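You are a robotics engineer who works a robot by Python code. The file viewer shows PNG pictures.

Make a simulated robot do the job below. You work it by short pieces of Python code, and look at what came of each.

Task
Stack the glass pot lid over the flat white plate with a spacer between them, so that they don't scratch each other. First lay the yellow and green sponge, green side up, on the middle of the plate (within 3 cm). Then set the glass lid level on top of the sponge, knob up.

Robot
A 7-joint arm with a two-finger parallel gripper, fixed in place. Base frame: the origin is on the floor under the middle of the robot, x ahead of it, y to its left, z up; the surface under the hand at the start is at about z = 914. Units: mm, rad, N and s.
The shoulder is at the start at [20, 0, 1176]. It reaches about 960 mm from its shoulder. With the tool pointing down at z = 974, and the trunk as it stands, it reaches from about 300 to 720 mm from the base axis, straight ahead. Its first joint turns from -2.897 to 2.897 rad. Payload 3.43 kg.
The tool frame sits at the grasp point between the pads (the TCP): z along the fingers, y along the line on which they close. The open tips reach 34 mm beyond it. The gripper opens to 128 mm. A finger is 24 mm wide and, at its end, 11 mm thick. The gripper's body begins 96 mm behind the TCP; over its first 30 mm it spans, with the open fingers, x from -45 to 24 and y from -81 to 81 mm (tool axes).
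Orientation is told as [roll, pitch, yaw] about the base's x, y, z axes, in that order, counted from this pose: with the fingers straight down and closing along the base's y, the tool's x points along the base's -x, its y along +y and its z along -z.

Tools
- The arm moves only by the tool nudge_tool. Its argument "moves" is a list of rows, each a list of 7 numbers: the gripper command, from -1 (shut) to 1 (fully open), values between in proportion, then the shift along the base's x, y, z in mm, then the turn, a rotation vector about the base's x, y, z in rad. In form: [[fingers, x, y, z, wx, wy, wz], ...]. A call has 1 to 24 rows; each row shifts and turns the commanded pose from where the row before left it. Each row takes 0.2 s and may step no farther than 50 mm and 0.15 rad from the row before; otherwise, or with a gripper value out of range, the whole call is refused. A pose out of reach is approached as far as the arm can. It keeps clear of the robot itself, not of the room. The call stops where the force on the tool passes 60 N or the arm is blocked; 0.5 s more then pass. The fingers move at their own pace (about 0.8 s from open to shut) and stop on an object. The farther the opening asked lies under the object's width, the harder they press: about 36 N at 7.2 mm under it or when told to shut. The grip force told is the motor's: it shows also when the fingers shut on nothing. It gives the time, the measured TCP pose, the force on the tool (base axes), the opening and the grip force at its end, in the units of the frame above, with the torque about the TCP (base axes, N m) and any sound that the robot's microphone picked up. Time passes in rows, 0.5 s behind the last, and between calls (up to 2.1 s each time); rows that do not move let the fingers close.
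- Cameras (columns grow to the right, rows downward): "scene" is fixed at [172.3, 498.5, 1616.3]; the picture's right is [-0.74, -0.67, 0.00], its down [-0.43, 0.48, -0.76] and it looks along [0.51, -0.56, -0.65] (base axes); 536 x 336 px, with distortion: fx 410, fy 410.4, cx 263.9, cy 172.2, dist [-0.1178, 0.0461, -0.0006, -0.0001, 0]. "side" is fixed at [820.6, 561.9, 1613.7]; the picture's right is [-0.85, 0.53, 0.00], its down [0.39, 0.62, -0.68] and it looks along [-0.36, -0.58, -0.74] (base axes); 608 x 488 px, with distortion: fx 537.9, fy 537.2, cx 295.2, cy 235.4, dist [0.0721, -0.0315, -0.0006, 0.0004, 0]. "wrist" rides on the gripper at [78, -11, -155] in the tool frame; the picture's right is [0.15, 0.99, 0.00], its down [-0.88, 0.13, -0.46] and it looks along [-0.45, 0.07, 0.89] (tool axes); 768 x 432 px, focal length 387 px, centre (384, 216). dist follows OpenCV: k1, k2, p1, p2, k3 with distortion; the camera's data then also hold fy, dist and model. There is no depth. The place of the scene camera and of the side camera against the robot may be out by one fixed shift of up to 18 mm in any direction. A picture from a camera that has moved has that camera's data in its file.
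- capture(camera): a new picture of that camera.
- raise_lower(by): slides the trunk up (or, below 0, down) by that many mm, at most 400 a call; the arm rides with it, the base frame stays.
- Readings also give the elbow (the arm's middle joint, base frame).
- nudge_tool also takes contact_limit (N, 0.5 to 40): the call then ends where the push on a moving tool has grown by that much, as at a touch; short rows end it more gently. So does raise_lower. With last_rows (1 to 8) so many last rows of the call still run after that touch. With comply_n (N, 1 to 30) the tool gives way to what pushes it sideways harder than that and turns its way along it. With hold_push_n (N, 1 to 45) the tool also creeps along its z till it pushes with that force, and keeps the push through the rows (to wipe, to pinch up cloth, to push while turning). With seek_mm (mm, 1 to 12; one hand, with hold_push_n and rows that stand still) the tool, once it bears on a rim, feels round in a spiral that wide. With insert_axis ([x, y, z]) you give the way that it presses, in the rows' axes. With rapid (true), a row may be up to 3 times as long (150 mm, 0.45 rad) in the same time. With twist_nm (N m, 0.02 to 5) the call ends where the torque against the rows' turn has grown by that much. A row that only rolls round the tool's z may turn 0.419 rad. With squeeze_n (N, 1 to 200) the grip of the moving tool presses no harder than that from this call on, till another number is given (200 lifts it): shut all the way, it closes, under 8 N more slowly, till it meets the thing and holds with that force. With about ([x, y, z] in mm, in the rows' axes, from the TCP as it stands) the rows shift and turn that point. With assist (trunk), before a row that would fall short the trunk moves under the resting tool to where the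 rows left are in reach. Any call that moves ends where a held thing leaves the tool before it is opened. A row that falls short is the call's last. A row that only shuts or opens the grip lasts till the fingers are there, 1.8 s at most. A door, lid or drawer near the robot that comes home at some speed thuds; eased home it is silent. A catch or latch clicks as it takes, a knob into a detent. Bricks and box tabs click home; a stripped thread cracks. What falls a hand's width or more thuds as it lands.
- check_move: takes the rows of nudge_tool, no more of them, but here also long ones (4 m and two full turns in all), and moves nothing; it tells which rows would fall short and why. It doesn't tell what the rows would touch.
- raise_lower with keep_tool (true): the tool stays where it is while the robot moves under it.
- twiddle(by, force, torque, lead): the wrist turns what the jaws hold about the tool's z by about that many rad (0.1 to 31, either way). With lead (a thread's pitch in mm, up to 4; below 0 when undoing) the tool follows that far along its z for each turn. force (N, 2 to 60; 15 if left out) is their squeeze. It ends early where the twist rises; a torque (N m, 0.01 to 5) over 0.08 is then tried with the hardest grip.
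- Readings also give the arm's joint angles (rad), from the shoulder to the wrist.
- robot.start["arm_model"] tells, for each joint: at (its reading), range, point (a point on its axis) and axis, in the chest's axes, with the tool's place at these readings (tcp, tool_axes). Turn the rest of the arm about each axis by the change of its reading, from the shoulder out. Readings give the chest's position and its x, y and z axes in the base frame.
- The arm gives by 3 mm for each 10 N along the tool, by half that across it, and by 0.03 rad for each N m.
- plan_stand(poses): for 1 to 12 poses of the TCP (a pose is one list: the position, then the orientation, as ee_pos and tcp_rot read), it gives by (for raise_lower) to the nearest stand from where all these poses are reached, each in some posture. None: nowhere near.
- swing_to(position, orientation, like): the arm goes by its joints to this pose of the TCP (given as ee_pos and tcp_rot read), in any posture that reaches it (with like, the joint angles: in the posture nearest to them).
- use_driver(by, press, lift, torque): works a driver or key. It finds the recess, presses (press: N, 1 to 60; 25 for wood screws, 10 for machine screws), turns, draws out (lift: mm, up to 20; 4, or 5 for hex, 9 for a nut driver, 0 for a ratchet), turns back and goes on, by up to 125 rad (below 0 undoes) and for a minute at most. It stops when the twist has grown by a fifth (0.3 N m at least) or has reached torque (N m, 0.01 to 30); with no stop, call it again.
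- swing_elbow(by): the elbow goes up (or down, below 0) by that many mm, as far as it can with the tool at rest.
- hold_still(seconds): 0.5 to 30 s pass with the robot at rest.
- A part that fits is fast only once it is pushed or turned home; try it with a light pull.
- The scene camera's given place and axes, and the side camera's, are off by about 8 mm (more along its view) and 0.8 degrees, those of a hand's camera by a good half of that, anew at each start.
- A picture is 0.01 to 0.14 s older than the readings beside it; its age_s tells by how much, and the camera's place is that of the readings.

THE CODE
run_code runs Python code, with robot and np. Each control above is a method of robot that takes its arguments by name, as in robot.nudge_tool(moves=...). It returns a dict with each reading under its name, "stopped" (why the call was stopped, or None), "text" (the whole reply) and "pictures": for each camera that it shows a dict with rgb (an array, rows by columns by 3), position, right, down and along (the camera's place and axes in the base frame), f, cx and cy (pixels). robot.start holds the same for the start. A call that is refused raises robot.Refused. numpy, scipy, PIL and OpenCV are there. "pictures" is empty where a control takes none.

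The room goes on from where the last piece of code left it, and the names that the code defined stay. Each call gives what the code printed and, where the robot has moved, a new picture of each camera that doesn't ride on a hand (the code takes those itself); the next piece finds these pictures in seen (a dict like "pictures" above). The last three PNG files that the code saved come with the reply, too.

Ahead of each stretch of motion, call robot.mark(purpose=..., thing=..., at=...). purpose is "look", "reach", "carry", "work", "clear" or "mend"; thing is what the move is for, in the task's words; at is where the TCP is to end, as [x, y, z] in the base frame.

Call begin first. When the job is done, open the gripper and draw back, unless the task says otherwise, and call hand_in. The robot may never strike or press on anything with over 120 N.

Request:
begin()

```text
The code runs in /workdir/runs/start0.
clock: 0.0
ee_pos: [523.9, -102.7, 1143.6]
tcp_rot: [0.0, 0.002, 0.002]
force: [-0.5, -0.2, -0.5]
wrist_torque: [0.02, 0.0, -0.02]
grip_width: 128.0
finger_force: 0.0
joint angles: [0.237, 0.407, 0.049, 1.55, -0.021, 1.185, -0.185]
elbow: [188.4, -39.8, 1493.3]
trunk travel left (down, up): [-240.0, 84.0]
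chest position: [-1.2, 0.1, 1176.7]
chest axes: [[1.0, 0.0, 0.0], [0.0, 1.0, 0.0], [0.0, 0.0, 1.0]]
at 0 s; pictures: scene, side
```

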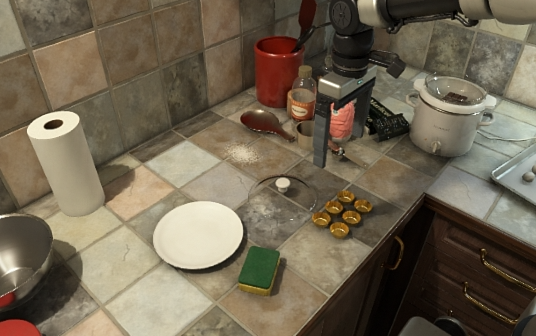

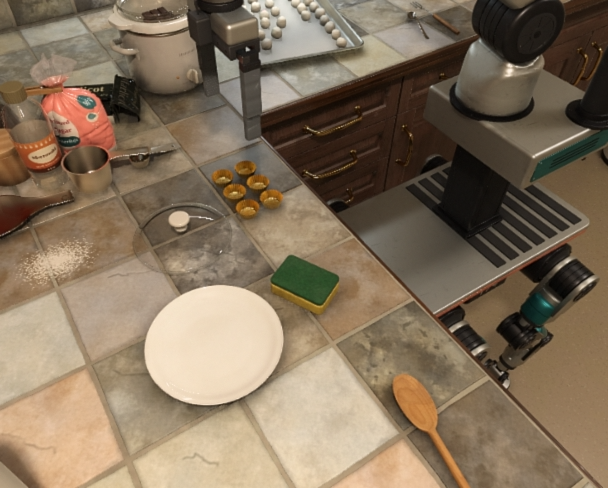

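```python
import cv2, pickle
from PIL import Image
print(robot.start.keys())
print({k:v for k,v in robot.start.items() if k not in('pictures','text')})
P0={}
for c in ['scene','side','wrist']:
    r=robot.capture(camera=c)
    p=r['pictures'][c]; P0[c]=p
    print(c,{k:v for k,v in p.items() if k!='rgb'})
def sv(p,name,s=2,box=None):
    im=Image.fromarray(np.asarray(p['rgb']).astype(np.uint8))
    if box: im=im.crop(box)
    im=im.resize((int(im.width*s),int(im.height*s)),Image.LANCZOS); im.save(name)
sv(P0['scene'],'scene0.png',4,(130,130,400,310))
sv(P0['side'],'side0.png',4,(110,170,370,420))
sv(P0['wrist'],'wrist0.png',2)
```

```text
dict_keys(['stopped', 'text', 'clock', 'ee_pos', 'tcp_rot', 'force', 'wrist_torque', 'grip_width', 'finger_force', 'joint angles', 'elbow', 'trunk travel left (down, up)', 'chest position', 'chest axes', 'pictures', 'arm_model'])
{'stopped': None, 'clock': 0.0, 'ee_pos': [523.9, -102.7, 1143.6], 'tcp_rot': [0.0, 0.002, 0.002], 'force': [-0.5, -0.2, -0.5], 'wrist_torque': [0.02, 0.0, -0.02], 'grip_width': 128.0, 'finger_force': 0.0, 'joint angles': [0.237, 0.407, 0.049, 1.55, -0.021, 1.185, -0.185], 'elbow': [188.4, -39.8, 1493.3], 'trunk travel left (down, up)': [-240.0, 84.0], 'chest position': [-1.2, 0.1, 1176.7], 'chest axes': [[1.0, 0.0, 0.0], [0.0, 1.0, 0.0], [0.0, 0.0, 1.0]], 'arm_model': {'at': [0.23806, 0.40649, 0.04869, 1.55038, -0.02077, 1.18525, -0.18553], 'range': [[-2.86234, 2.86234], [-1.46608, 2.05949], [-2.56563, 2.56563], [0.03491, 2.56563], [-2.86234, 2.86234], [-2.00713, 2.00713], [-3.00197, 3.00197]], 'point': [[20.0, 0.0, -150.0], [20.0, 0.0, 0.0], [61.5, -10.1, 99.2], [190.8, -39.7, 316.4], [306.0, -62.1, 307.7], [522.7, -102.8, 218.2], [522.7, -102.8, 148.2]], 'axis': [[0.0, 0.0, -1.0], [0.2359, 0.9718, 0.0], [0.3842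, -0.0933, 0.9185], [0.1922, 0.9812, 0.0192], [0.9107, -0.171, -0.3761], [0.1846, 0.9828, 0.0], [0.0, 0.0, -1.0]], 'slides': [False, False, False, False, False, False, False], 'tcp': [522.7, -102.8, -32.8], 'tool_axes': [[-1.0, 0.0, 0.0], [0.0, 1.0, 0.0], [0.0, 0.0, -1.0]]}}
scene {'position': array([ 172.3,  498.5, 1616.3]), 'right': array([-0.7404, -0.6722,  0.    ]), 'down': array([-0.4346,  0.4787, -0.7629]), 'along': array([ 0.5128, -0.5648, -0.6465]), 'f': 410.0, 'cx': 263.9, 'cy': 172.2, 'fy': 410.4, 'dist': array([-1.178e-01,  4.610e-02, -6.000e-04, -1.000e-04,  0.000e+00]), 'model': 'radial', 'age_s': 0.102}
side {'position': array([ 820.6,  561.9, 1613.7]), 'right': array([-0.849 ,  0.5284,  0.    ]), 'down': array([ 0.3885,  0.6243, -0.6778]), 'along': array([-0.3581, -0.5754, -0.7353]), 'f': 537.9, 'cx': 295.2, 'cy': 235.4, 'fy': 537.2, 'dist': array([ 0.0721, -0.0315, -0.0006,  0.0004,  0.    ]), 'model': 'radial', 'age_s': 0.129}
wrist {'position': array([ 444.9, -116.7, 1297.9]), 'right': array([-1.455e-01,  9.893e-01,  4.000e-04]), 'down': array([0.8807, 0.1293, 0.4558]), 'along': array([ 0.4509,  0.0666, -0.8901]), 'f': 387.3, 'cx': 384.0, 'cy': 216.0, 'age_s': 0.108}
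at 0 s; pictures: scene0.png, side0.png, wrist0.png
```

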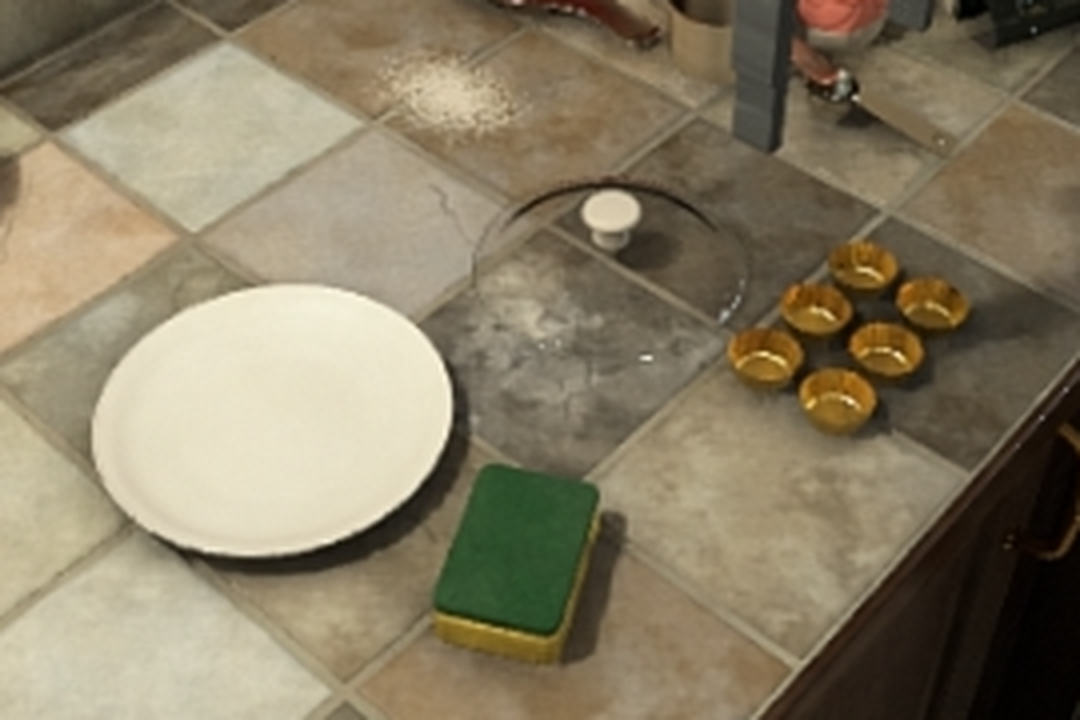

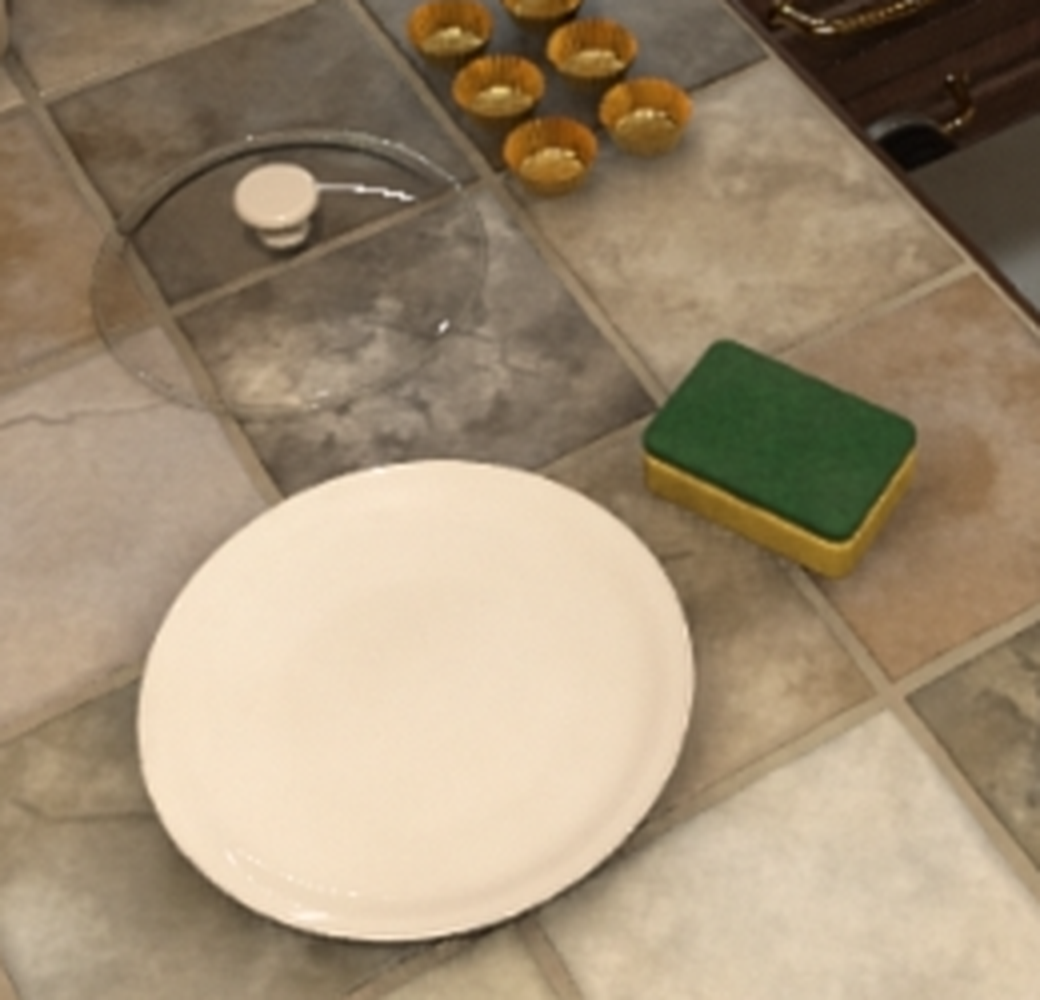

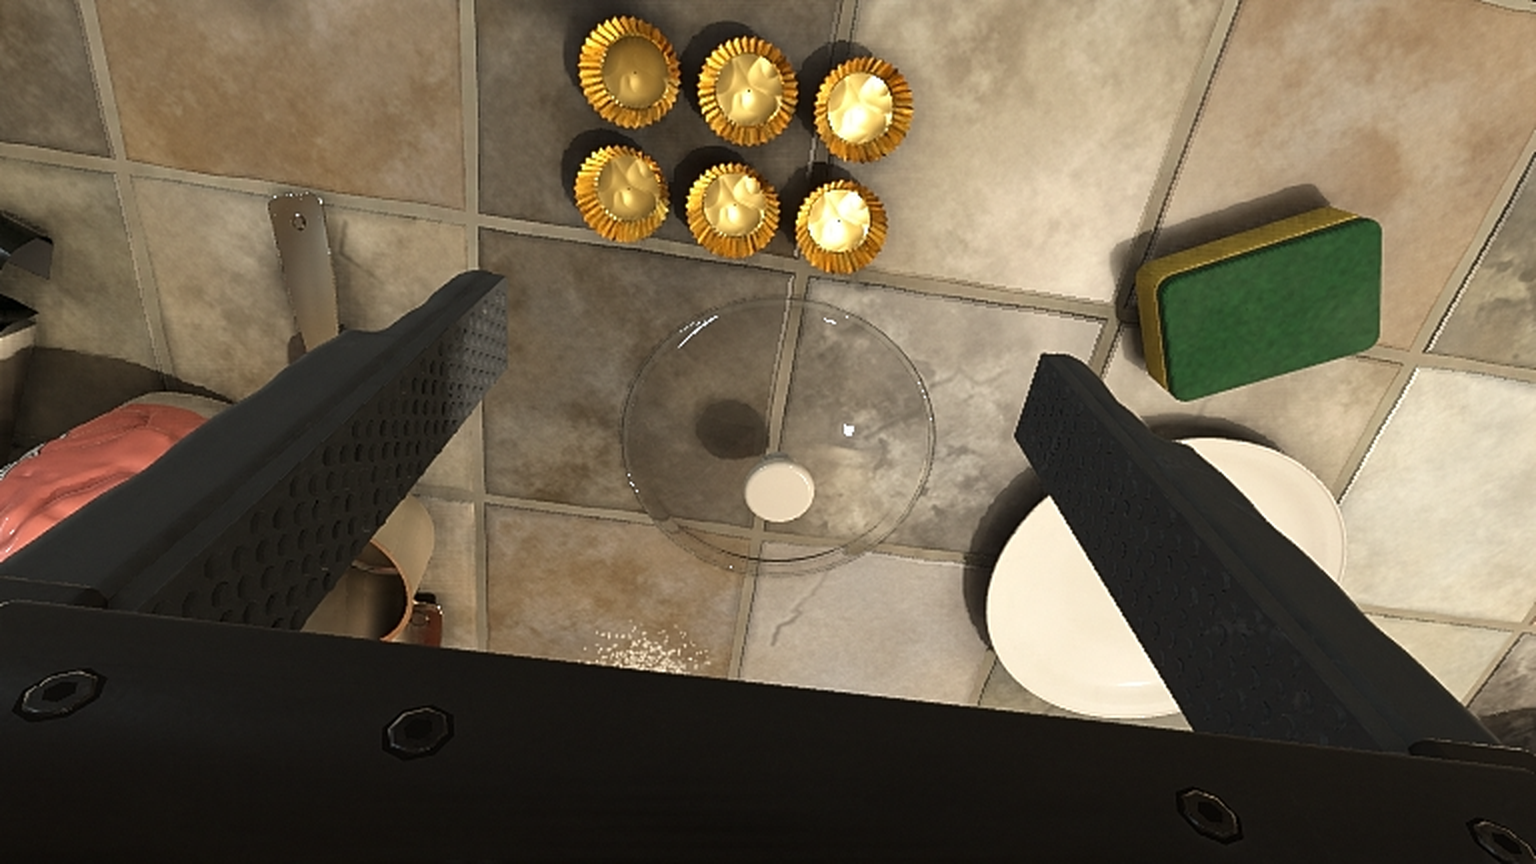

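```python
from scipy.spatial.transform import Rotation as Rot
from scipy.optimize import least_squares
def KD(p):
    K=np.array([[p['f'],0,p['cx']],[0,p.get('fy',p['f']),p['cy']],[0,0,1.]])
    D=np.array(p.get('dist',np.zeros(5)),float)
    return K,D
def RM(p): return np.array([p['right'],p['down'],p['along']],float)
def ray(p,uv):
    K,D=KD(p); n=cv2.undistortPoints(np.array(uv,float).reshape(-1,1,2),K,D).reshape(-1,2)
    d=np.c_[n,np.ones(len(n))]@RM(p); return d/np.linalg.norm(d,axis=1,keepdims=True)
def onz(p,uv,z):
    d=ray(p,uv); o=np.array(p['position'],float); return o+d*((z-o[2])/d[:,2:3])
def proj(p,X):
    K,D=KD(p); Xc=(np.array(X,float).reshape(-1,3)-p['position'])@RM(p).T
    return cv2.projectPoints(Xc,np.zeros(3),np.zeros(3),K,D)[0].reshape(-1,2)
def tri(obs):
    A=np.zeros((3,3));b=np.zeros(3)
    for p,uv in obs:
        d=ray(p,uv)[0];M=np.eye(3)-np.outer(d,d);A+=M;b+=M@p['position']
    X=np.linalg.solve(A,b)
    return X,[np.round(proj(p,X)[0]-uv,1) for p,uv in obs]
sc=lambda x,y:np.array([130+(x+.5)/4-.5,130+(y+.5)/4-.5])
sd=lambda x,y:np.array([110+(x+.5)/4-.5,170+(y+.5)/4-.5])
wr=lambda x,y:np.array([(x+.5)/2-.5,(y+.5)/2-.5])
S,D_,W=P0['scene'],P0['side'],P0['wrist']
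np.set_printoptions(precision=1,suppress=True)
print('knob',tri([(S,sc(611,209)),(D_,sd(276,194)),(W,wr(779,492))]))
print('knob',tri([(S,sc(611,209)),(D_,sd(276,194))]))
for n,o in {'x1':[(S,sc(345,692)),(D_,sd(890,696)),(W,wr(1413,358))],
 'x2':[(S,sc(546,216)),(D_,sd(168,314)),(W,wr(757,534))],
 'x3':[(S,sc(724,332)),(D_,sd(492,182)),(W,wr(801,268))]}.items():
    print(n,tri(o),[onz(p,uv,914) for p,uv in o])
for c,p in P0.items():
    im=np.asarray(p['rgb']).astype(np.uint8)
    hsv=cv2.cvtColor(im,cv2.COLOR_RGB2HSV)
    m=((hsv[...,0]>40)&(hsv[...,0]<85)&(hsv[...,1]>90)&(hsv[...,2]>30)).astype(np.uint8)
    n,l,st,ce=cv2.connectedComponentsWithStats(m)
    for i in np.argsort(-st[:,4])[1:3]:
        ct=max(cv2.findContours((l==i).astype(np.uint8),cv2.RETR_EXTERNAL,cv2.CHAIN_APPROX_NONE)[0],key=len).reshape(-1,2)
        if st[i,4]<600: continue
        for z in (939,944,949):
            print(c,st[i],z,cv2.minAreaRect(onz(p,ct,z)[:,:2].astype(np.float32)))
```

```text
knob (array([646.2, -84.2, 958.1]), [array([-1.7, -2.6]), array([2.8, 1.6]), array([-2.5, -3.7])])
knob (array([646.5, -94.1, 948.1]), [array([ 0.7, -1.5]), array([1.2, 2.2])])
x1 (array([543.5, 235.6, 914.9]), [array([-2.1, -3.7]), array([5.4, 0.9]), array([-5.8, -2.7])]) [array([[534.9, 238.2, 914. ]]), array([[549.1, 229.6, 914. ]]), array([[545.7, 244. , 914. ]])]
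x2 (array([703.2, -87.7, 913.9]), [array([-1.8, -1.9]), array([2.1, 0.7]), array([-1.9, -3.4])]) [array([[694.7, -85.4, 914. ]]), array([[705.7, -91. , 914. ]]), array([[707.7, -84.9, 914. ]])]
x3 (array([548.6, -85.8, 911.6]), [array([ 1., -1.]), array([1.8, 1.7]), array([-1.1,  2.6])]) [array([[547.1, -79.7, 914. ]]), array([[550.4, -89.1, 914. ]]), array([[545.2, -85.3, 914. ]])]
scene [ 238  246   41   42 1182] 939 ((520.3187255859375, 130.1595916748047), (63.84701919555664, 94.70124816894531), 27.296175003051758)
scene [ 238  246   41   42 1182] 944 ((517.74951171875, 132.87875366210938), (63.375732421875, 94.00209045410156), 27.296096801757812)
scene [ 238  246   41   42 1182] 949 ((515.1803588867188, 135.5979461669922), (62.90434265136719, 93.30300903320312), 27.296173095703125)
side [ 271  256   67   48 1848] 939 ((529.1401977539062, 120.49304962158203), (64.04139709472656, 93.87671661376953), 28.023712158203125)
side [ 271  256   67   48 1848] 944 ((531.300048828125, 123.76417541503906), (63.566802978515625, 93.18103790283203), 28.02373504638672)
side [ 271  256   67   48 1848] 949 ((533.4599609375, 127.03529357910156), (63.092201232910156, 92.48535919189453), 28.02373504638672)
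wrist [ 580  110  111   90 6884] 939 ((527.9854125976562, 140.5175323486328), (68.04071044921875, 99.45835876464844), 27.167816162109375)
wrist [ 580  110  111   90 6884] 944 ((526.8280029296875, 136.93411254882812), (67.09278869628906, 98.07274627685547), 27.167842864990234)
wrist [ 580  110  111   90 6884] 949 ((525.67041015625, 133.35067749023438), (66.1448974609375, 96.68717193603516), 27.16783332824707)
at 0 s; pictures: none, as the robot has not moved
```

```python
R0=np.diag([-1.,1,-1])
def Rtool(rpy): return Rot.from_euler('xyz',rpy).as_matrix()@R0
T0=np.array(robot.start['ee_pos']);Rt0=Rtool(robot.start['tcp_rot'])
for y in(-64,64):
  for x in (-12,12):
    X=T0+Rt0@np.array([x,y,34]);print(x,y,(proj(W,X)+.5)*2-.5,proj(S,X),proj(D_,X))
sv(S,'a.png',3)
sv(D_,'b.png',2.5)
sv(W,'c.png',5,(230,110,550,310))
```

```text
-12 -64 [[531.8 386.8]] [[345.4 131. ]] [[208.2  99.7]]
12 -64 [[532.2 300.2]] [[354.7 135.2]] [[221.3  95.4]]
-12 64 [[1000.1  447.8]] [[310.  157.9]] [[245.5 140.6]]
12 64 [[1025.6  368. ]] [[319.7 163. ]] [[259.2 135.5]]
at 0 s; pictures: a.png, b.png, c.png
```

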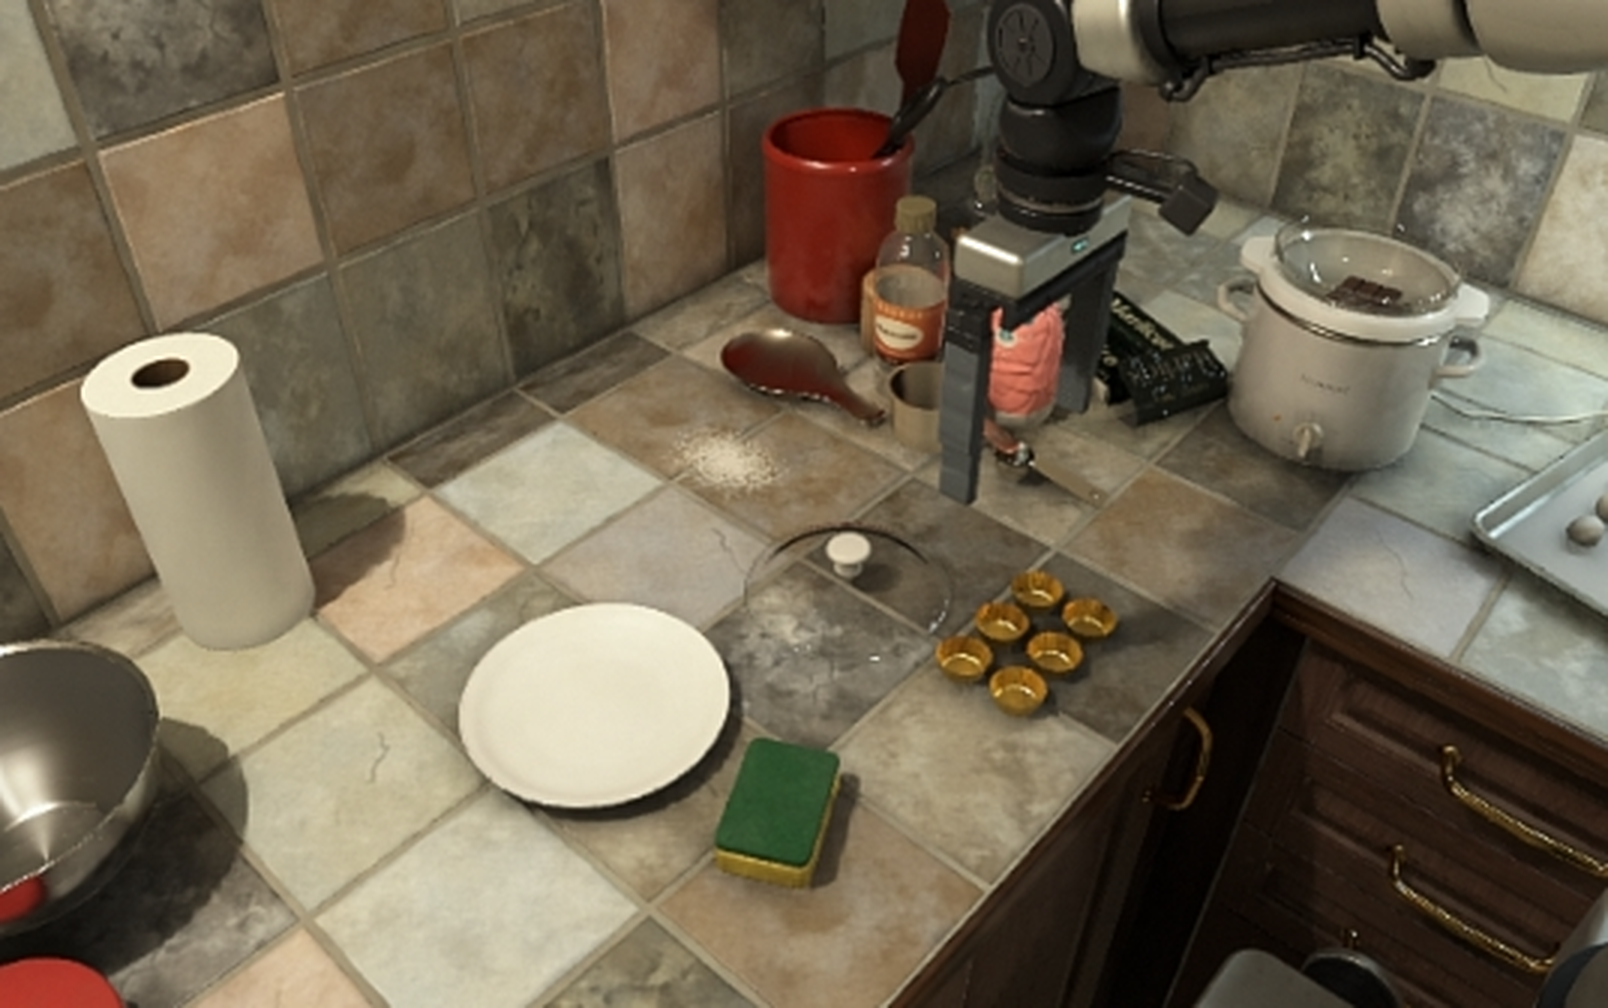

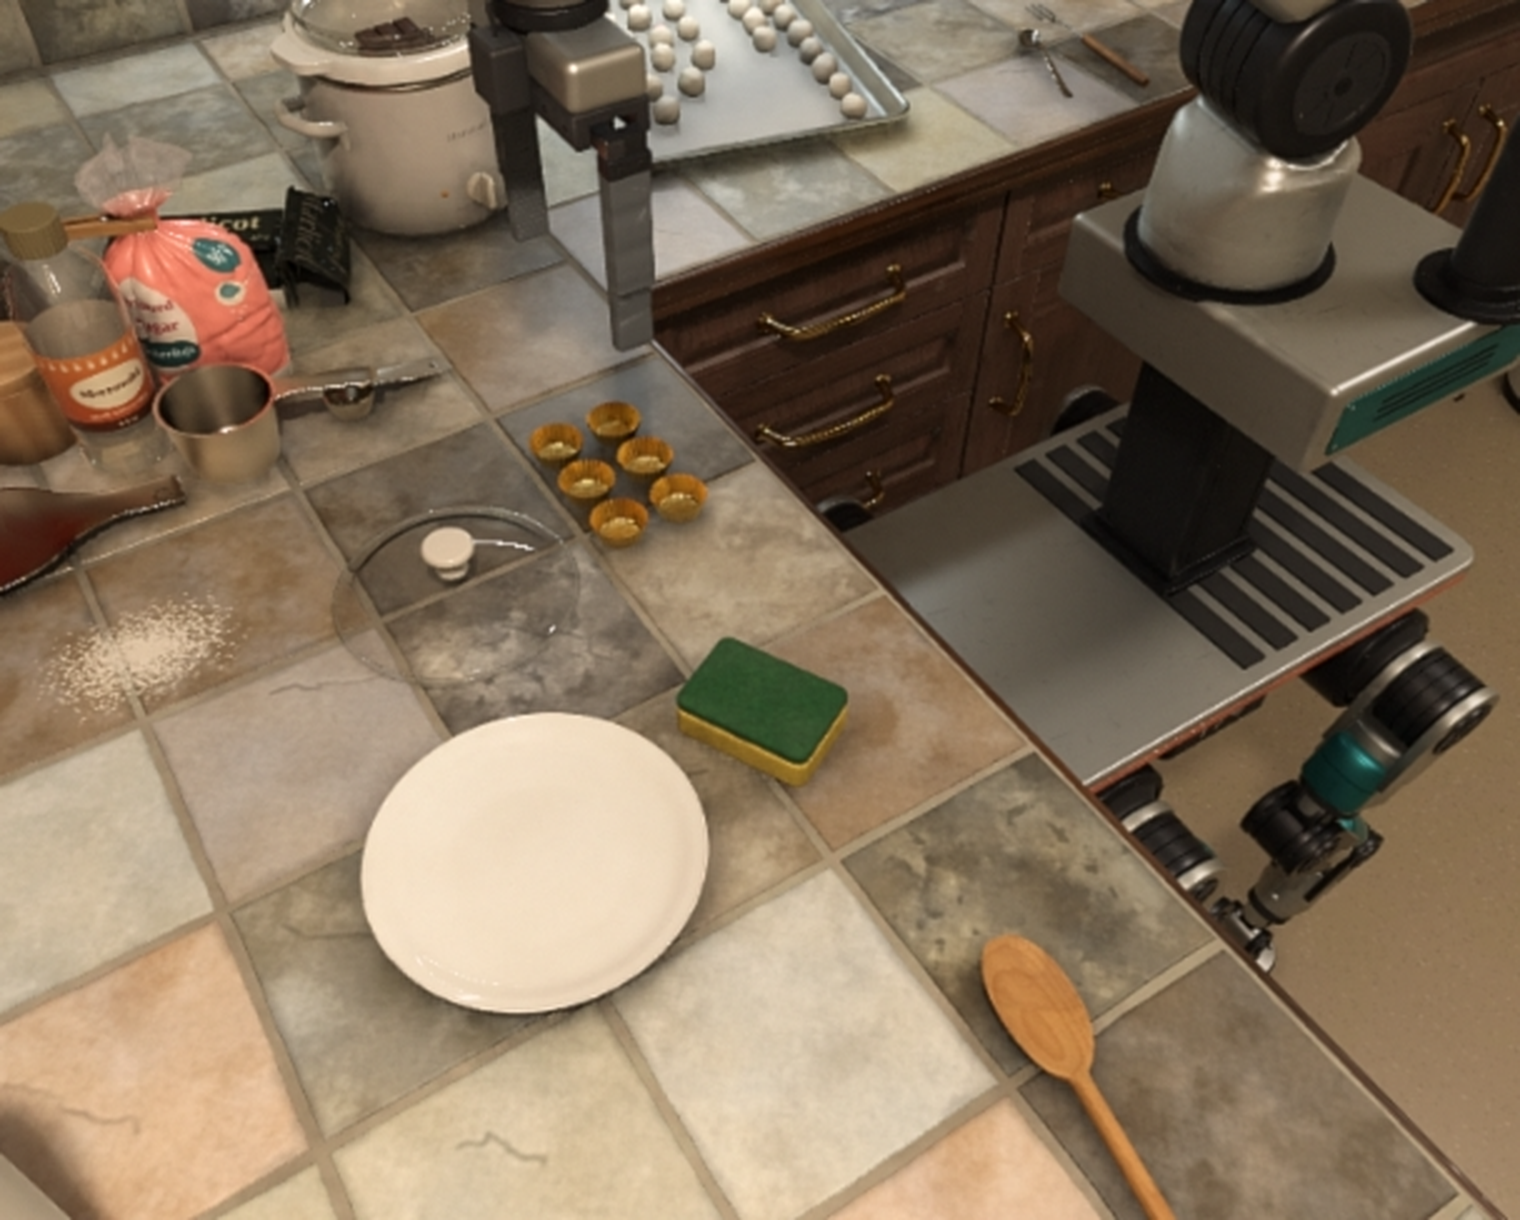

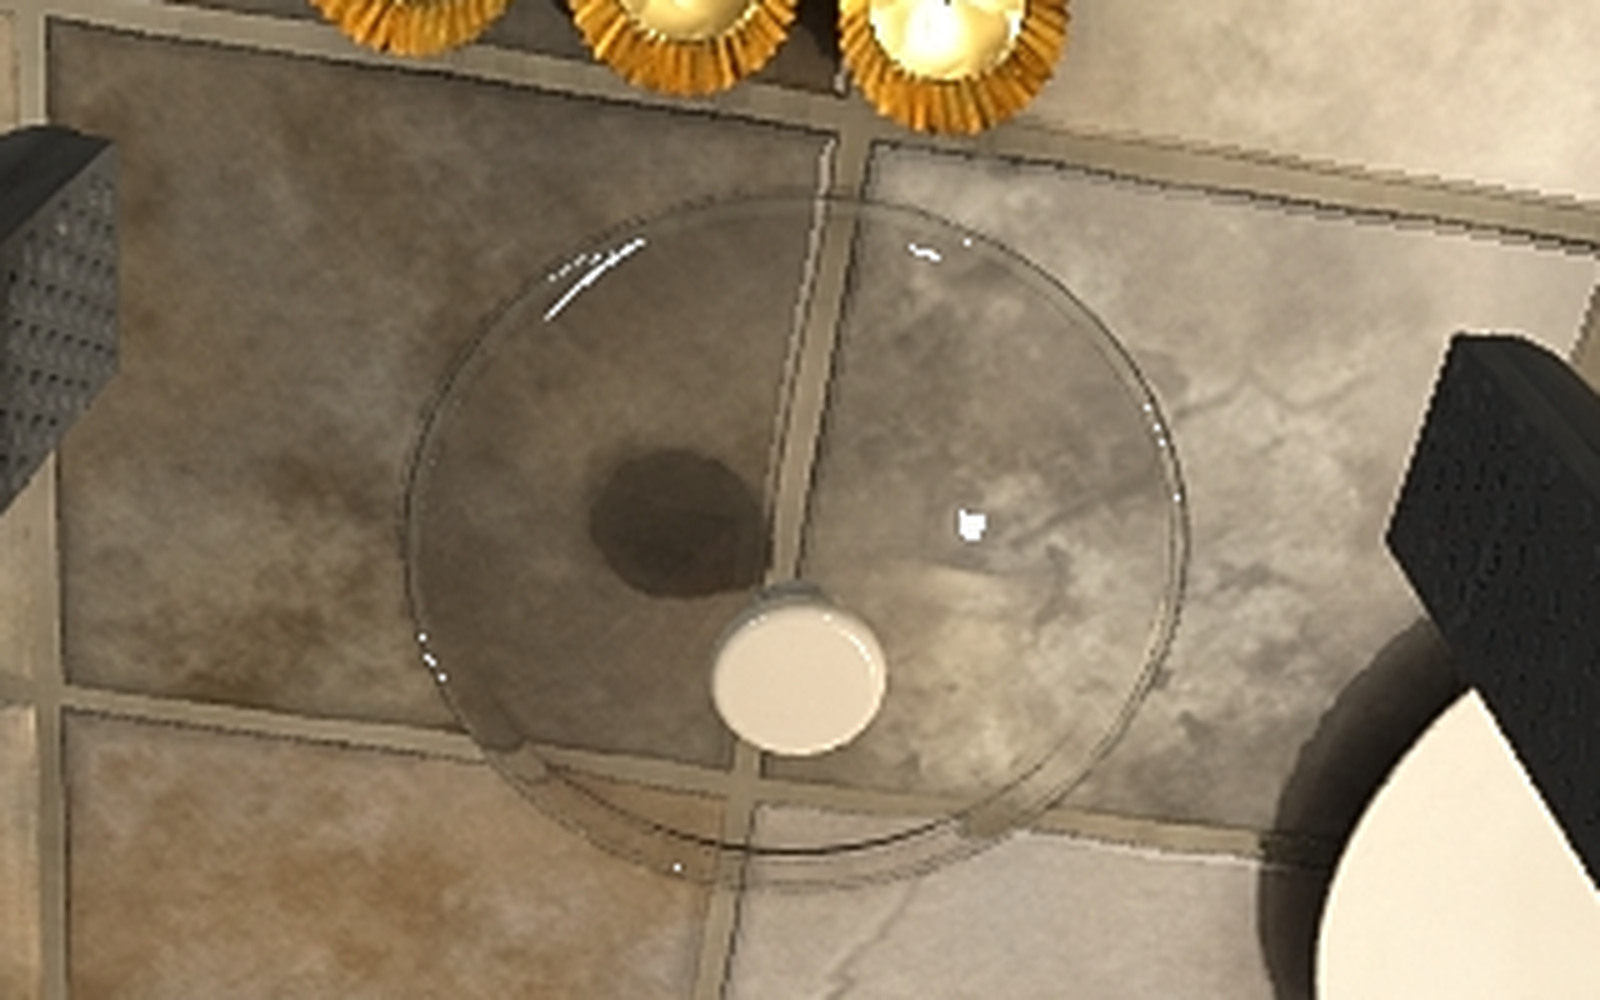

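```python
def ortho(p,z=914,x0=380,x1=1000,y0=-450,y1=450,res=1.):
    xs=np.arange(x0,x1,res);ys=np.arange(y0,y1,res)
    X,Y=np.meshgrid(xs,ys,indexing='ij')
    uv=proj(p,np.c_[X.ravel(),Y.ravel(),np.full(X.size,z)]).reshape(X.shape+(2,)).astype(np.float32)
    return cv2.remap(np.asarray(p['rgb']).astype(np.uint8),uv[...,0],uv[...,1],cv2.INTER_CUBIC)
O={c:ortho(p) for c,p in P0.items()}
for c in O: Image.fromarray(O[c]).resize((1350,930)).save('o_'+c+'.png')
```

```text
at 0 s; pictures: o_scene.png, o_side.png, o_wrist.png
```

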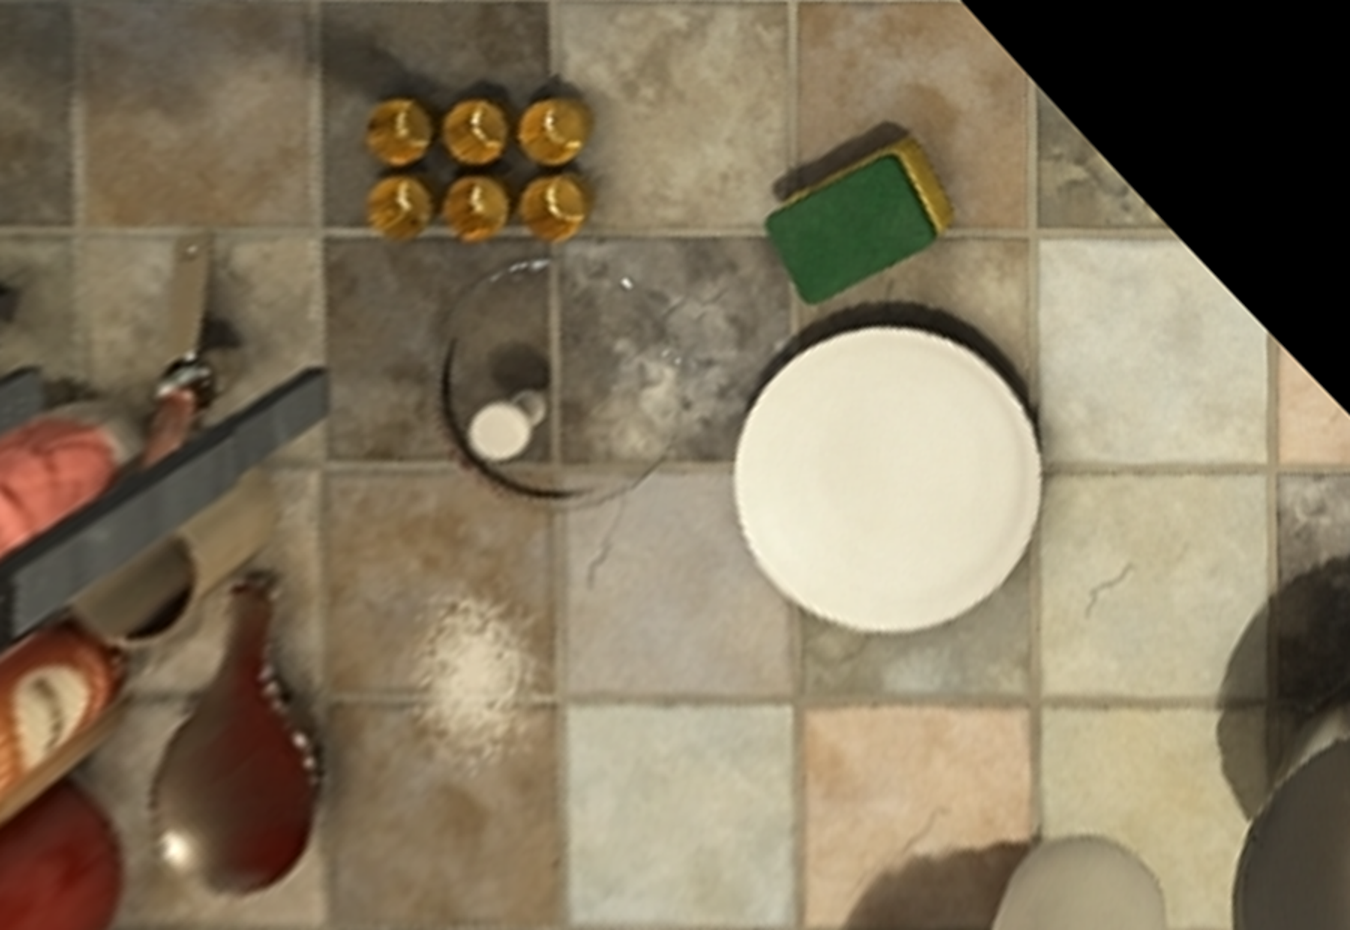

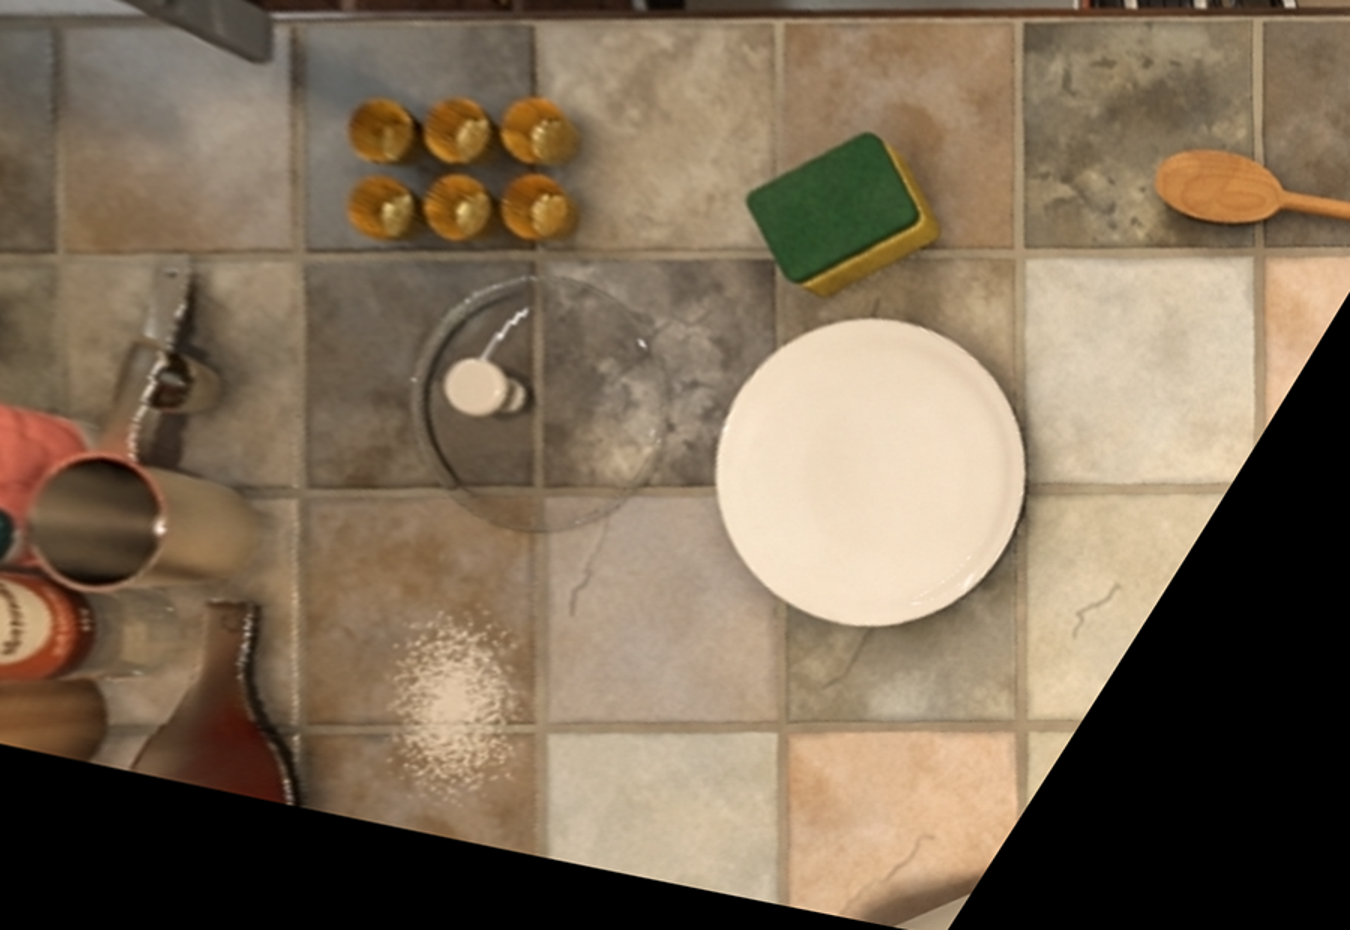

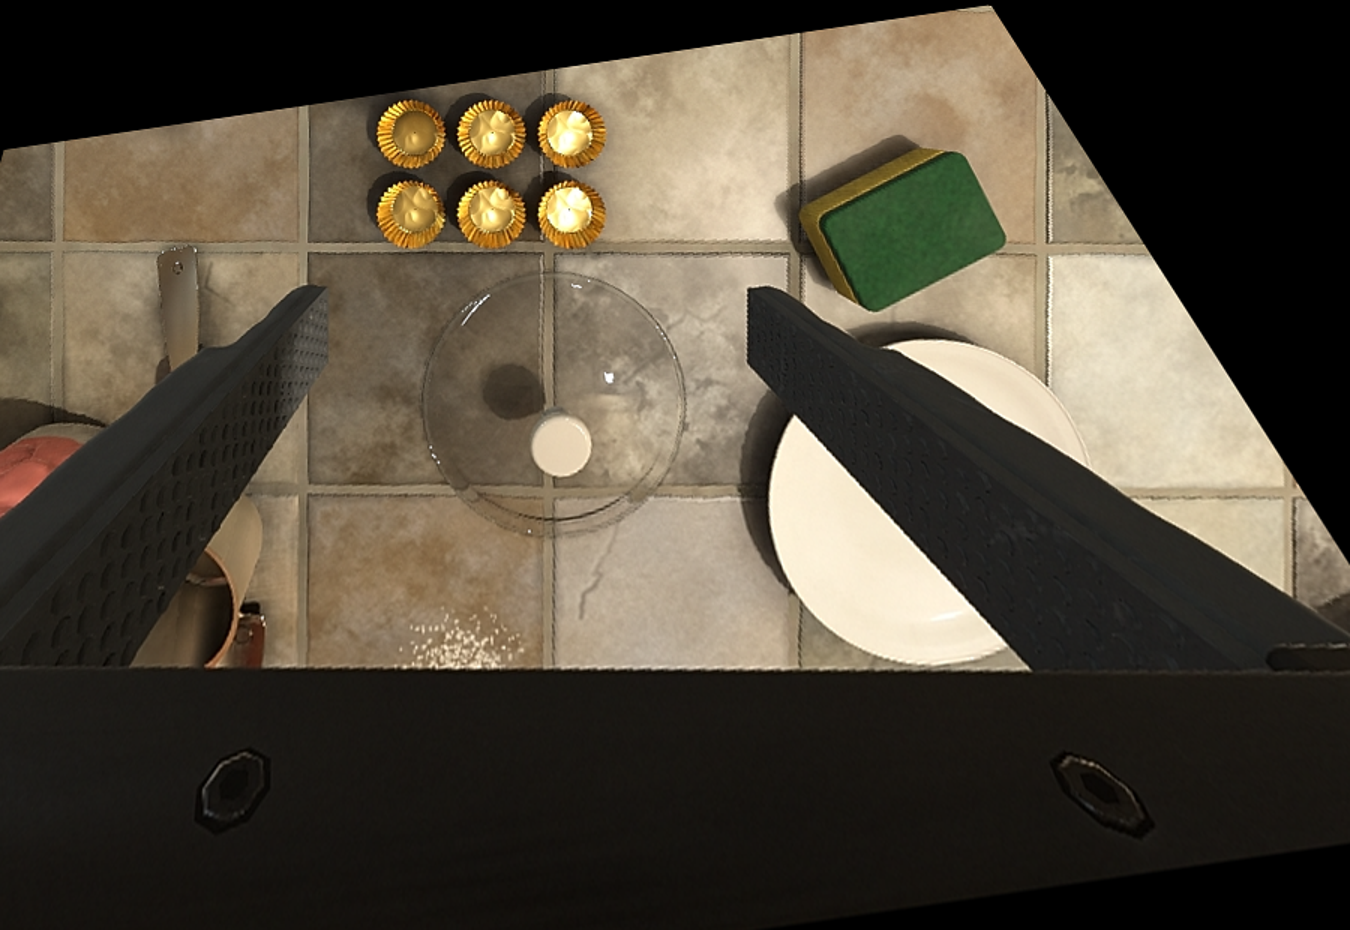

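```python
def o2uv(p,x,y): return proj(p,[380+(y+.5)/1.5-.5,-450+(x+.5)/1.5-.5,914])[0]
grid={ # (i along x, j along y)
'scene':{(0,-2):(76,232),(0,-1):(318,232),(0,2):(1034,234),(1,-1):(322,467),(1,0):(559,467),(1,3):(1273,471),(2,0):(561,699),(2,1):(798,700),(2,2):(1036,702),(2,-1):(325,698)},
'side':{(0,-2):(59,258),(0,-1):(298,256),(0,0):(538,254),(0,2):(1020,252),(0,3):(1260,251),(1,-1):(299,493),(1,0):(540,491),(1,3):(1261,487),(2,0):(541,728),(2,1):(782,726),(2,2):(1022,725),(2,-1):(300,730)},
'wrist':{(0,-2):(58,246),(0,-1):(303,247),(0,0):(549,248),(0,1):(795,249),(0,2):(1041,249),(1,-1):(302,490),(1,0):(548,491)}}
# observations: (cam name, picture, key, uv, sigma)
OBS=[]
for c in grid:
    for k,v in grid[c].items(): OBS.append((c,P0[c],('g',)+k,o2uv(P0[c],*v),0.7))
for c,uv in (('scene',sc(611,209)),('side',sd(276,194)),('wrist',wr(779.5,492))): OBS.append((c,P0[c],('p','knob'),uv,0.7))
for (x,y),uv in {(-1,-1):(508,371),(1,-1):(506,277),(-1,1):(1015,435),(1,1):(1042,354)}.items():
    OBS.append(('wrist',W,('f',x,y,0,T0,Rt0),wr(*uv),1.))
OBS.append(('scene',S,('f',0,1,11,T0,Rt0),sc(752,146),1.))
OBS.append(('side',D_,('f',0,1,11,T0,Rt0),np.array([634,347])/2.5-.3,1.))
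OBS.append(('side',D_,('f',0,-1,0,T0,Rt0),np.array([533,237])/2.5-.3,1.))
def corr(p,d):
    q=dict(p);M=RM(p);M2=Rot.from_rotvec(d[3:]).as_matrix()@M
    q['position']=np.array(p['position'])+d[:3]@M;q['right'],q['down'],q['along']=M2;return q
names=['scene','side','wrist']
def solve(OBS,pts0):
    pk=list(pts0)
    def un(v):
        C={n:v[6*i:6*i+6] for i,n in enumerate(names)}
        return C,v[18:24],v[24:27],{k:v[27+3*i:30+3*i] for i,k in enumerate(pk)}
    def res(v,show=False):
        C,g,f,pts=un(v);r=[]
        for c,p,k,uv,s in OBS:
            if k[0]=='g':
                a=g[5];X=np.array([g[0]+np.cos(a)*k[1]*g[3]-np.sin(a)*k[2]*g[4],g[1]+np.sin(a)*k[1]*g[3]+np.cos(a)*k[2]*g[4],g[2]])
            elif k[0]=='p': X=pts[k[1]]
            else: X=k[4]+k[5]@np.array([k[1]*f[0],k[2]*(f[1]+k[3]),f[2]])
            e=proj(corr(p,C[c]),X)[0]-uv
            if show: print(c,k[:3],e)
            r+=list(e/s)
        for n in names:
            sp=np.array([4,4,8,.008,.008,.008]) if n=='wrist' else np.array([11,11,15,.014,.014,.014])
            r+=list(C[n]/sp)
        r+=[(g[2]-914)/2,(f[0]-12)/.7,(f[1]-64)/.7,(f[2]-34)/1]
        return np.array(r)
    v0=np.r_[np.zeros(18),545,-85,914,158,160,0,12,64,34,np.concatenate([pts0[k] for k in pk])]
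    s=least_squares(res,v0,x_scale='jac',loss='soft_l1');res(s.x,True);return un(s.x)
C,g,f,pts=solve(OBS,{'knob':[645,-85,958]})
np.set_printoptions(precision=3,suppress=True)
print(C,g,f,pts)
```

```text
scene ('g', 0, -2) [-0.4  0.5]
scene ('g', 0, -1) [ 0.  -0.1]
scene ('g', 0, 2) [ 0.1 -0.1]
scene ('g', 1, -1) [ 0.4 -0.1]
scene ('g', 1, 0) [ 0.2 -0.1]
scene ('g', 1, 3) [0.  0.5]
scene ('g', 2, 0) [ 0.  -0.2]
scene ('g', 2, 1) [-0.1 -0.2]
scene ('g', 2, 2) [ 0.1 -0.1]
scene ('g', 2, -1) [ 0.2 -0.2]
side ('g', 0, -2) [ 0.  -0.3]
side ('g', 0, -1) [0.  0.1]
side ('g', 0, 0) [-0.1  0.3]
side ('g', 0, 2) [-0.2 -0.1]
side ('g', 0, 3) [-0.1 -0.2]
side ('g', 1, -1) [0.2 0.1]
side ('g', 1, 0) [-0.1  0.1]
side ('g', 1, 3) [-0.1  0. ]
side ('g', 2, 0) [0.  0.1]
side ('g', 2, 1) [-0.3  0.1]
side ('g', 2, 2) [0.  0.1]
side ('g', 2, -1) [0.2 0.1]
wrist ('g', 0, -2) [-0.4  0.2]
wrist ('g', 0, -1) [0.1 0.1]
wrist ('g', 0, 0) [ 0.  -0.1]
wrist ('g', 0, 1) [ 0.1 -0.2]
wrist ('g', 0, 2) [-0.   0.2]
wrist ('g', 1, -1) [ 0.1 -0.1]
wrist ('g', 1, 0) [ 0.2 -0.1]
scene ('p', 'knob') [-0.2  0.3]
side ('p', 'knob') [-0.  -0.2]
wrist ('p', 'knob') [-0.  0.]
wrist ('f', -1, -1) [-0.2 -0.6]
wrist ('f', 1, -1) [0.5 0.3]
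wrist ('f', -1, 1) [-0.4  1.1]
wrist ('f', 1, 1) [-0.1 -0.5]
scene ('f', 0, 1) [-1.3 -0.1]
side ('f', 0, 1) [ 1.3 -0.1]
side ('f', 0, -1) [-0.2 -0.4]
{'scene': array([-6.982,  2.554, 11.46 , -0.011,  0.002, -0.004]), 'side': array([-3.725,  4.462,  0.081,  0.001, -0.007, -0.004]), 'wrist': array([ 1.044,  3.394, 14.281, -0.002, -0.001,  0.002])} [550.519 -82.768 913.925 156.844 159.115  -0.001] [11.681 64.426 33.893] {'knob': array([649.796, -79.706, 961.161])}
at 0 s; pictures: none, as the robot has not moved
```

```python
np.set_printoptions(precision=1,suppress=True)
Q={c:corr(P0[c],C[c]) for c in names}
def green(p,seed=None):
    hsv=cv2.cvtColor(np.asarray(p['rgb']).astype(np.uint8),cv2.COLOR_RGB2HSV)
    m=((hsv[...,0]>40)&(hsv[...,0]<85)&(hsv[...,1]>70)&(hsv[...,2]>25)).astype(np.uint8)
    n,l,st,ce=cv2.connectedComponentsWithStats(m);i=1+np.argmax(st[1:,4])
    return max(cv2.findContours((l==i).astype(np.uint8),cv2.RETR_EXTERNAL,cv2.CHAIN_APPROX_NONE)[0],key=len).reshape(-1,2)
for z in (938,941,944,947):
    print(z,[np.r_[r[0],r[1],r[2]] for r in [cv2.minAreaRect(onz(Q[c],green(Q[c]),z)[:,:2].astype(np.float32)) for c in names]])
from scipy.ndimage import map_coordinates,gaussian_filter1d
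def edge(p,c,r0,z,dr=14,angs=np.arange(0,360,4)):
    im=np.asarray(p['rgb']).astype(float).mean(2);out=[]
    for a in np.radians(angs):
        rs=np.arange(r0-dr,r0+dr,.25);X=np.c_[c[0]+rs*np.cos(a),c[1]+rs*np.sin(a),np.full(len(rs),z)]
        uv=proj(p,X);v=map_coordinates(im,[uv[:,1],uv[:,0]],order=1)
        if v[0]<150: continue
        d=gaussian_filter1d(v,2,order=1);i=np.argmin(d)
        if d[i]<-1.5: out.append(uv[i])
    return np.array(out)
E={c:edge(Q[c],(695,150),100,930) for c in names}
def fitc(E,v0):
    s=least_squares(lambda v:np.concatenate([np.linalg.norm(onz(p,e,v[2])[:,:2]-v[:2],axis=1)-v[3] for p,e in E]),v0,loss='cauchy',f_scale=.7)
    return s.x,np.median(abs(s.fun))
print('plate',fitc([(Q[c],E[c]) for c in names],[695,150,930,100]))
w5=lambda x,y:np.array([230+(x+.5)/5-.5,110+(y+.5)/5-.5])
Lw=np.array([w5(*a) for a in [(400,540),(430,400),(520,280),(660,205),(800,188),(960,225),(1100,325),(1170,440),(1190,540),(1160,690),(1050,815),(920,875),(800,893),(660,872),(520,790),(430,670)]])
Ld=np.array([sd(*a) for a in [(91,300),(120,215),(200,152),(310,128),(420,155),(480,215),(490,255),(340,400),(250,419),(160,398),(110,355)]])
print('lid',fitc([(Q['wrist'],Lw),(Q['side'],Ld)],[650,-80,918,85]))
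Kw=np.array([w5(*a) for a in [(712,680),(887,675),(800,755),(738,730),(862,732),(740,622),(862,620)]])
print(onz(Q['wrist'],Kw,959))
print('stem base',tri([(Q['scene'],sc(611,238)),(Q['side'],sd(284,235))]))
for z in (930,935,940,945): print(z,(proj(Q['side'],[649.8,-79.7,z])-[110,170]+.5)*4,(proj(Q['scene'],[649.8,-79.7,z])-[130,130]+.5)*4)
sv(D_,'a.png',14,(155,200,205,245));sv(S,'b.png',16,(262,168,305,203))
```

```text
938 [array([535.9, 126.6,  63.6,  96. ,  27.5]), array([531.2, 126.5,  63.8,  93.8,  27.7]), array([533.6, 135.3,  66. ,  96.6,  27.3])]
941 [array([534.3, 128.3,  63.3,  95.5,  27.5]), array([532.5, 128.4,  63.5,  93.4,  27.7]), array([532.9, 133.2,  65.4,  95.8,  27.3])]
944 [array([532.7, 129.9,  63.1,  95.1,  27.5]), array([533.8, 130.4,  63.2,  92.9,  27.7]), array([532.2, 131. ,  64.8,  94.9,  27.3])]
947 [array([531.1, 131.6,  62.8,  94.7,  27.5]), array([535.2, 132.3,  62.9,  92.5,  27.7]), array([531.6, 128.9,  64.3,  94.1,  27.3])]
plate (array([699.7, 148.1, 934.5,  99. ]), np.float64(0.3196894009529814))
lid (array([650. , -80. , 916.4,  85.7]), np.float64(0.6207609723032732))
[[653.5 -96.6 959. ]
 [647.2 -62.6 959. ]
 [668.3 -76.7 959. ]
 [664.3 -89.9 959. ]
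 [661.1 -65.2 959. ]
 [639.6 -93.  959. ]
 [635.7 -69.6 959. ]]
stem base (array([650.3, -81.1, 936. ]), [array([-0.2,  0.4]), array([-0.3, -0.6])])
930 [[287.9 244.3]] [[609.5 249.1]]
935 [[286.1 236.4]] [[609.7 243. ]]
940 [[284.3 228.4]] [[609.9 236.9]]
945 [[282.4 220.3]] [[610.1 230.8]]
at 0 s; pictures: a.png, b.png
```

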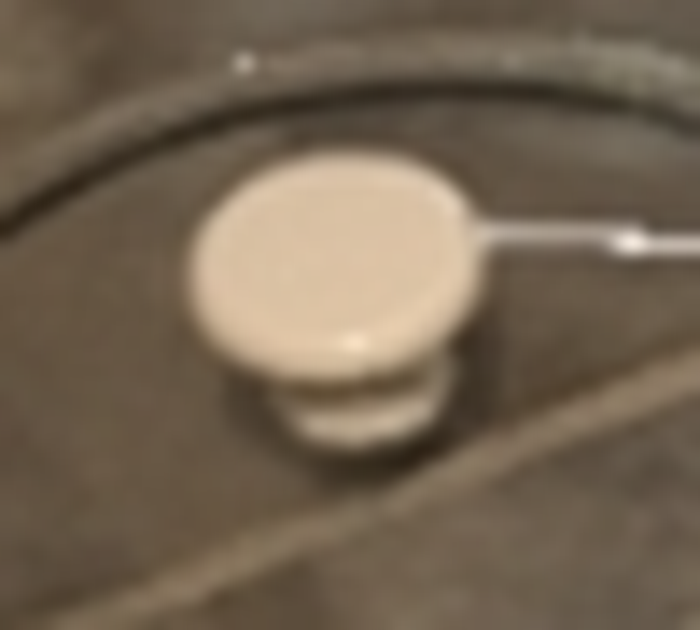

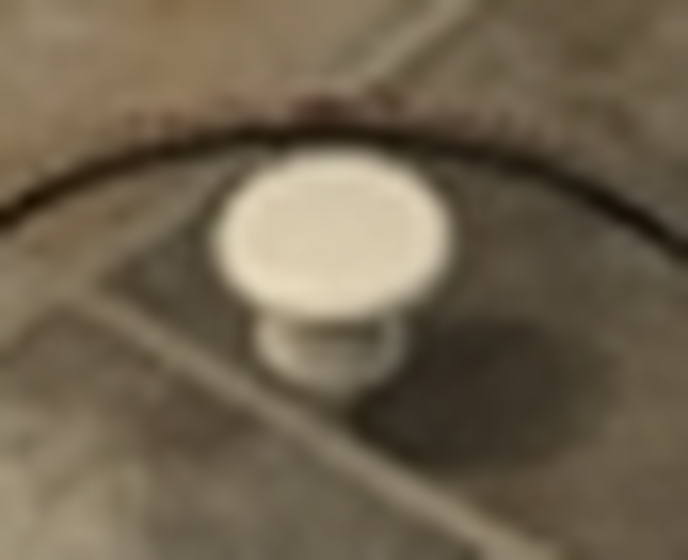

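```python
ys=np.radians(-62.5)
for z in (960,990,1020,1050):
    print(z,robot.plan_stand(poses=[[699.7,148.1,z,0,0,ys]])['text'])
print(robot.plan_stand(poses=[[533,130.5,955,0,0,ys],[699.7,148.1,960,0,0,ys],[699.7,148.1,1010,0,0,ys],[650,-80,978,0,0,0],[699.7,148.1,1040,0,0,0]])['text'])
print(robot.check_move(moves=[[.4,9,233,-110,0,0,ys],[.4,0,0,-78,0,0,0],[0,0,0,45,0,0,0],[0,166.7,17.6,0,0,0,0],[0,0,0,-40,0,0,0],[0,0,0,60,0,0,0],[0,0,0,20,0,0,0],[0,0,0,20,0,0,0]])['text'])
```

```text
960 by: None
990 by: None
1020 by: None
1050 by: None
by: None
every row is in reach
at 0 s; pictures: scene, side
```

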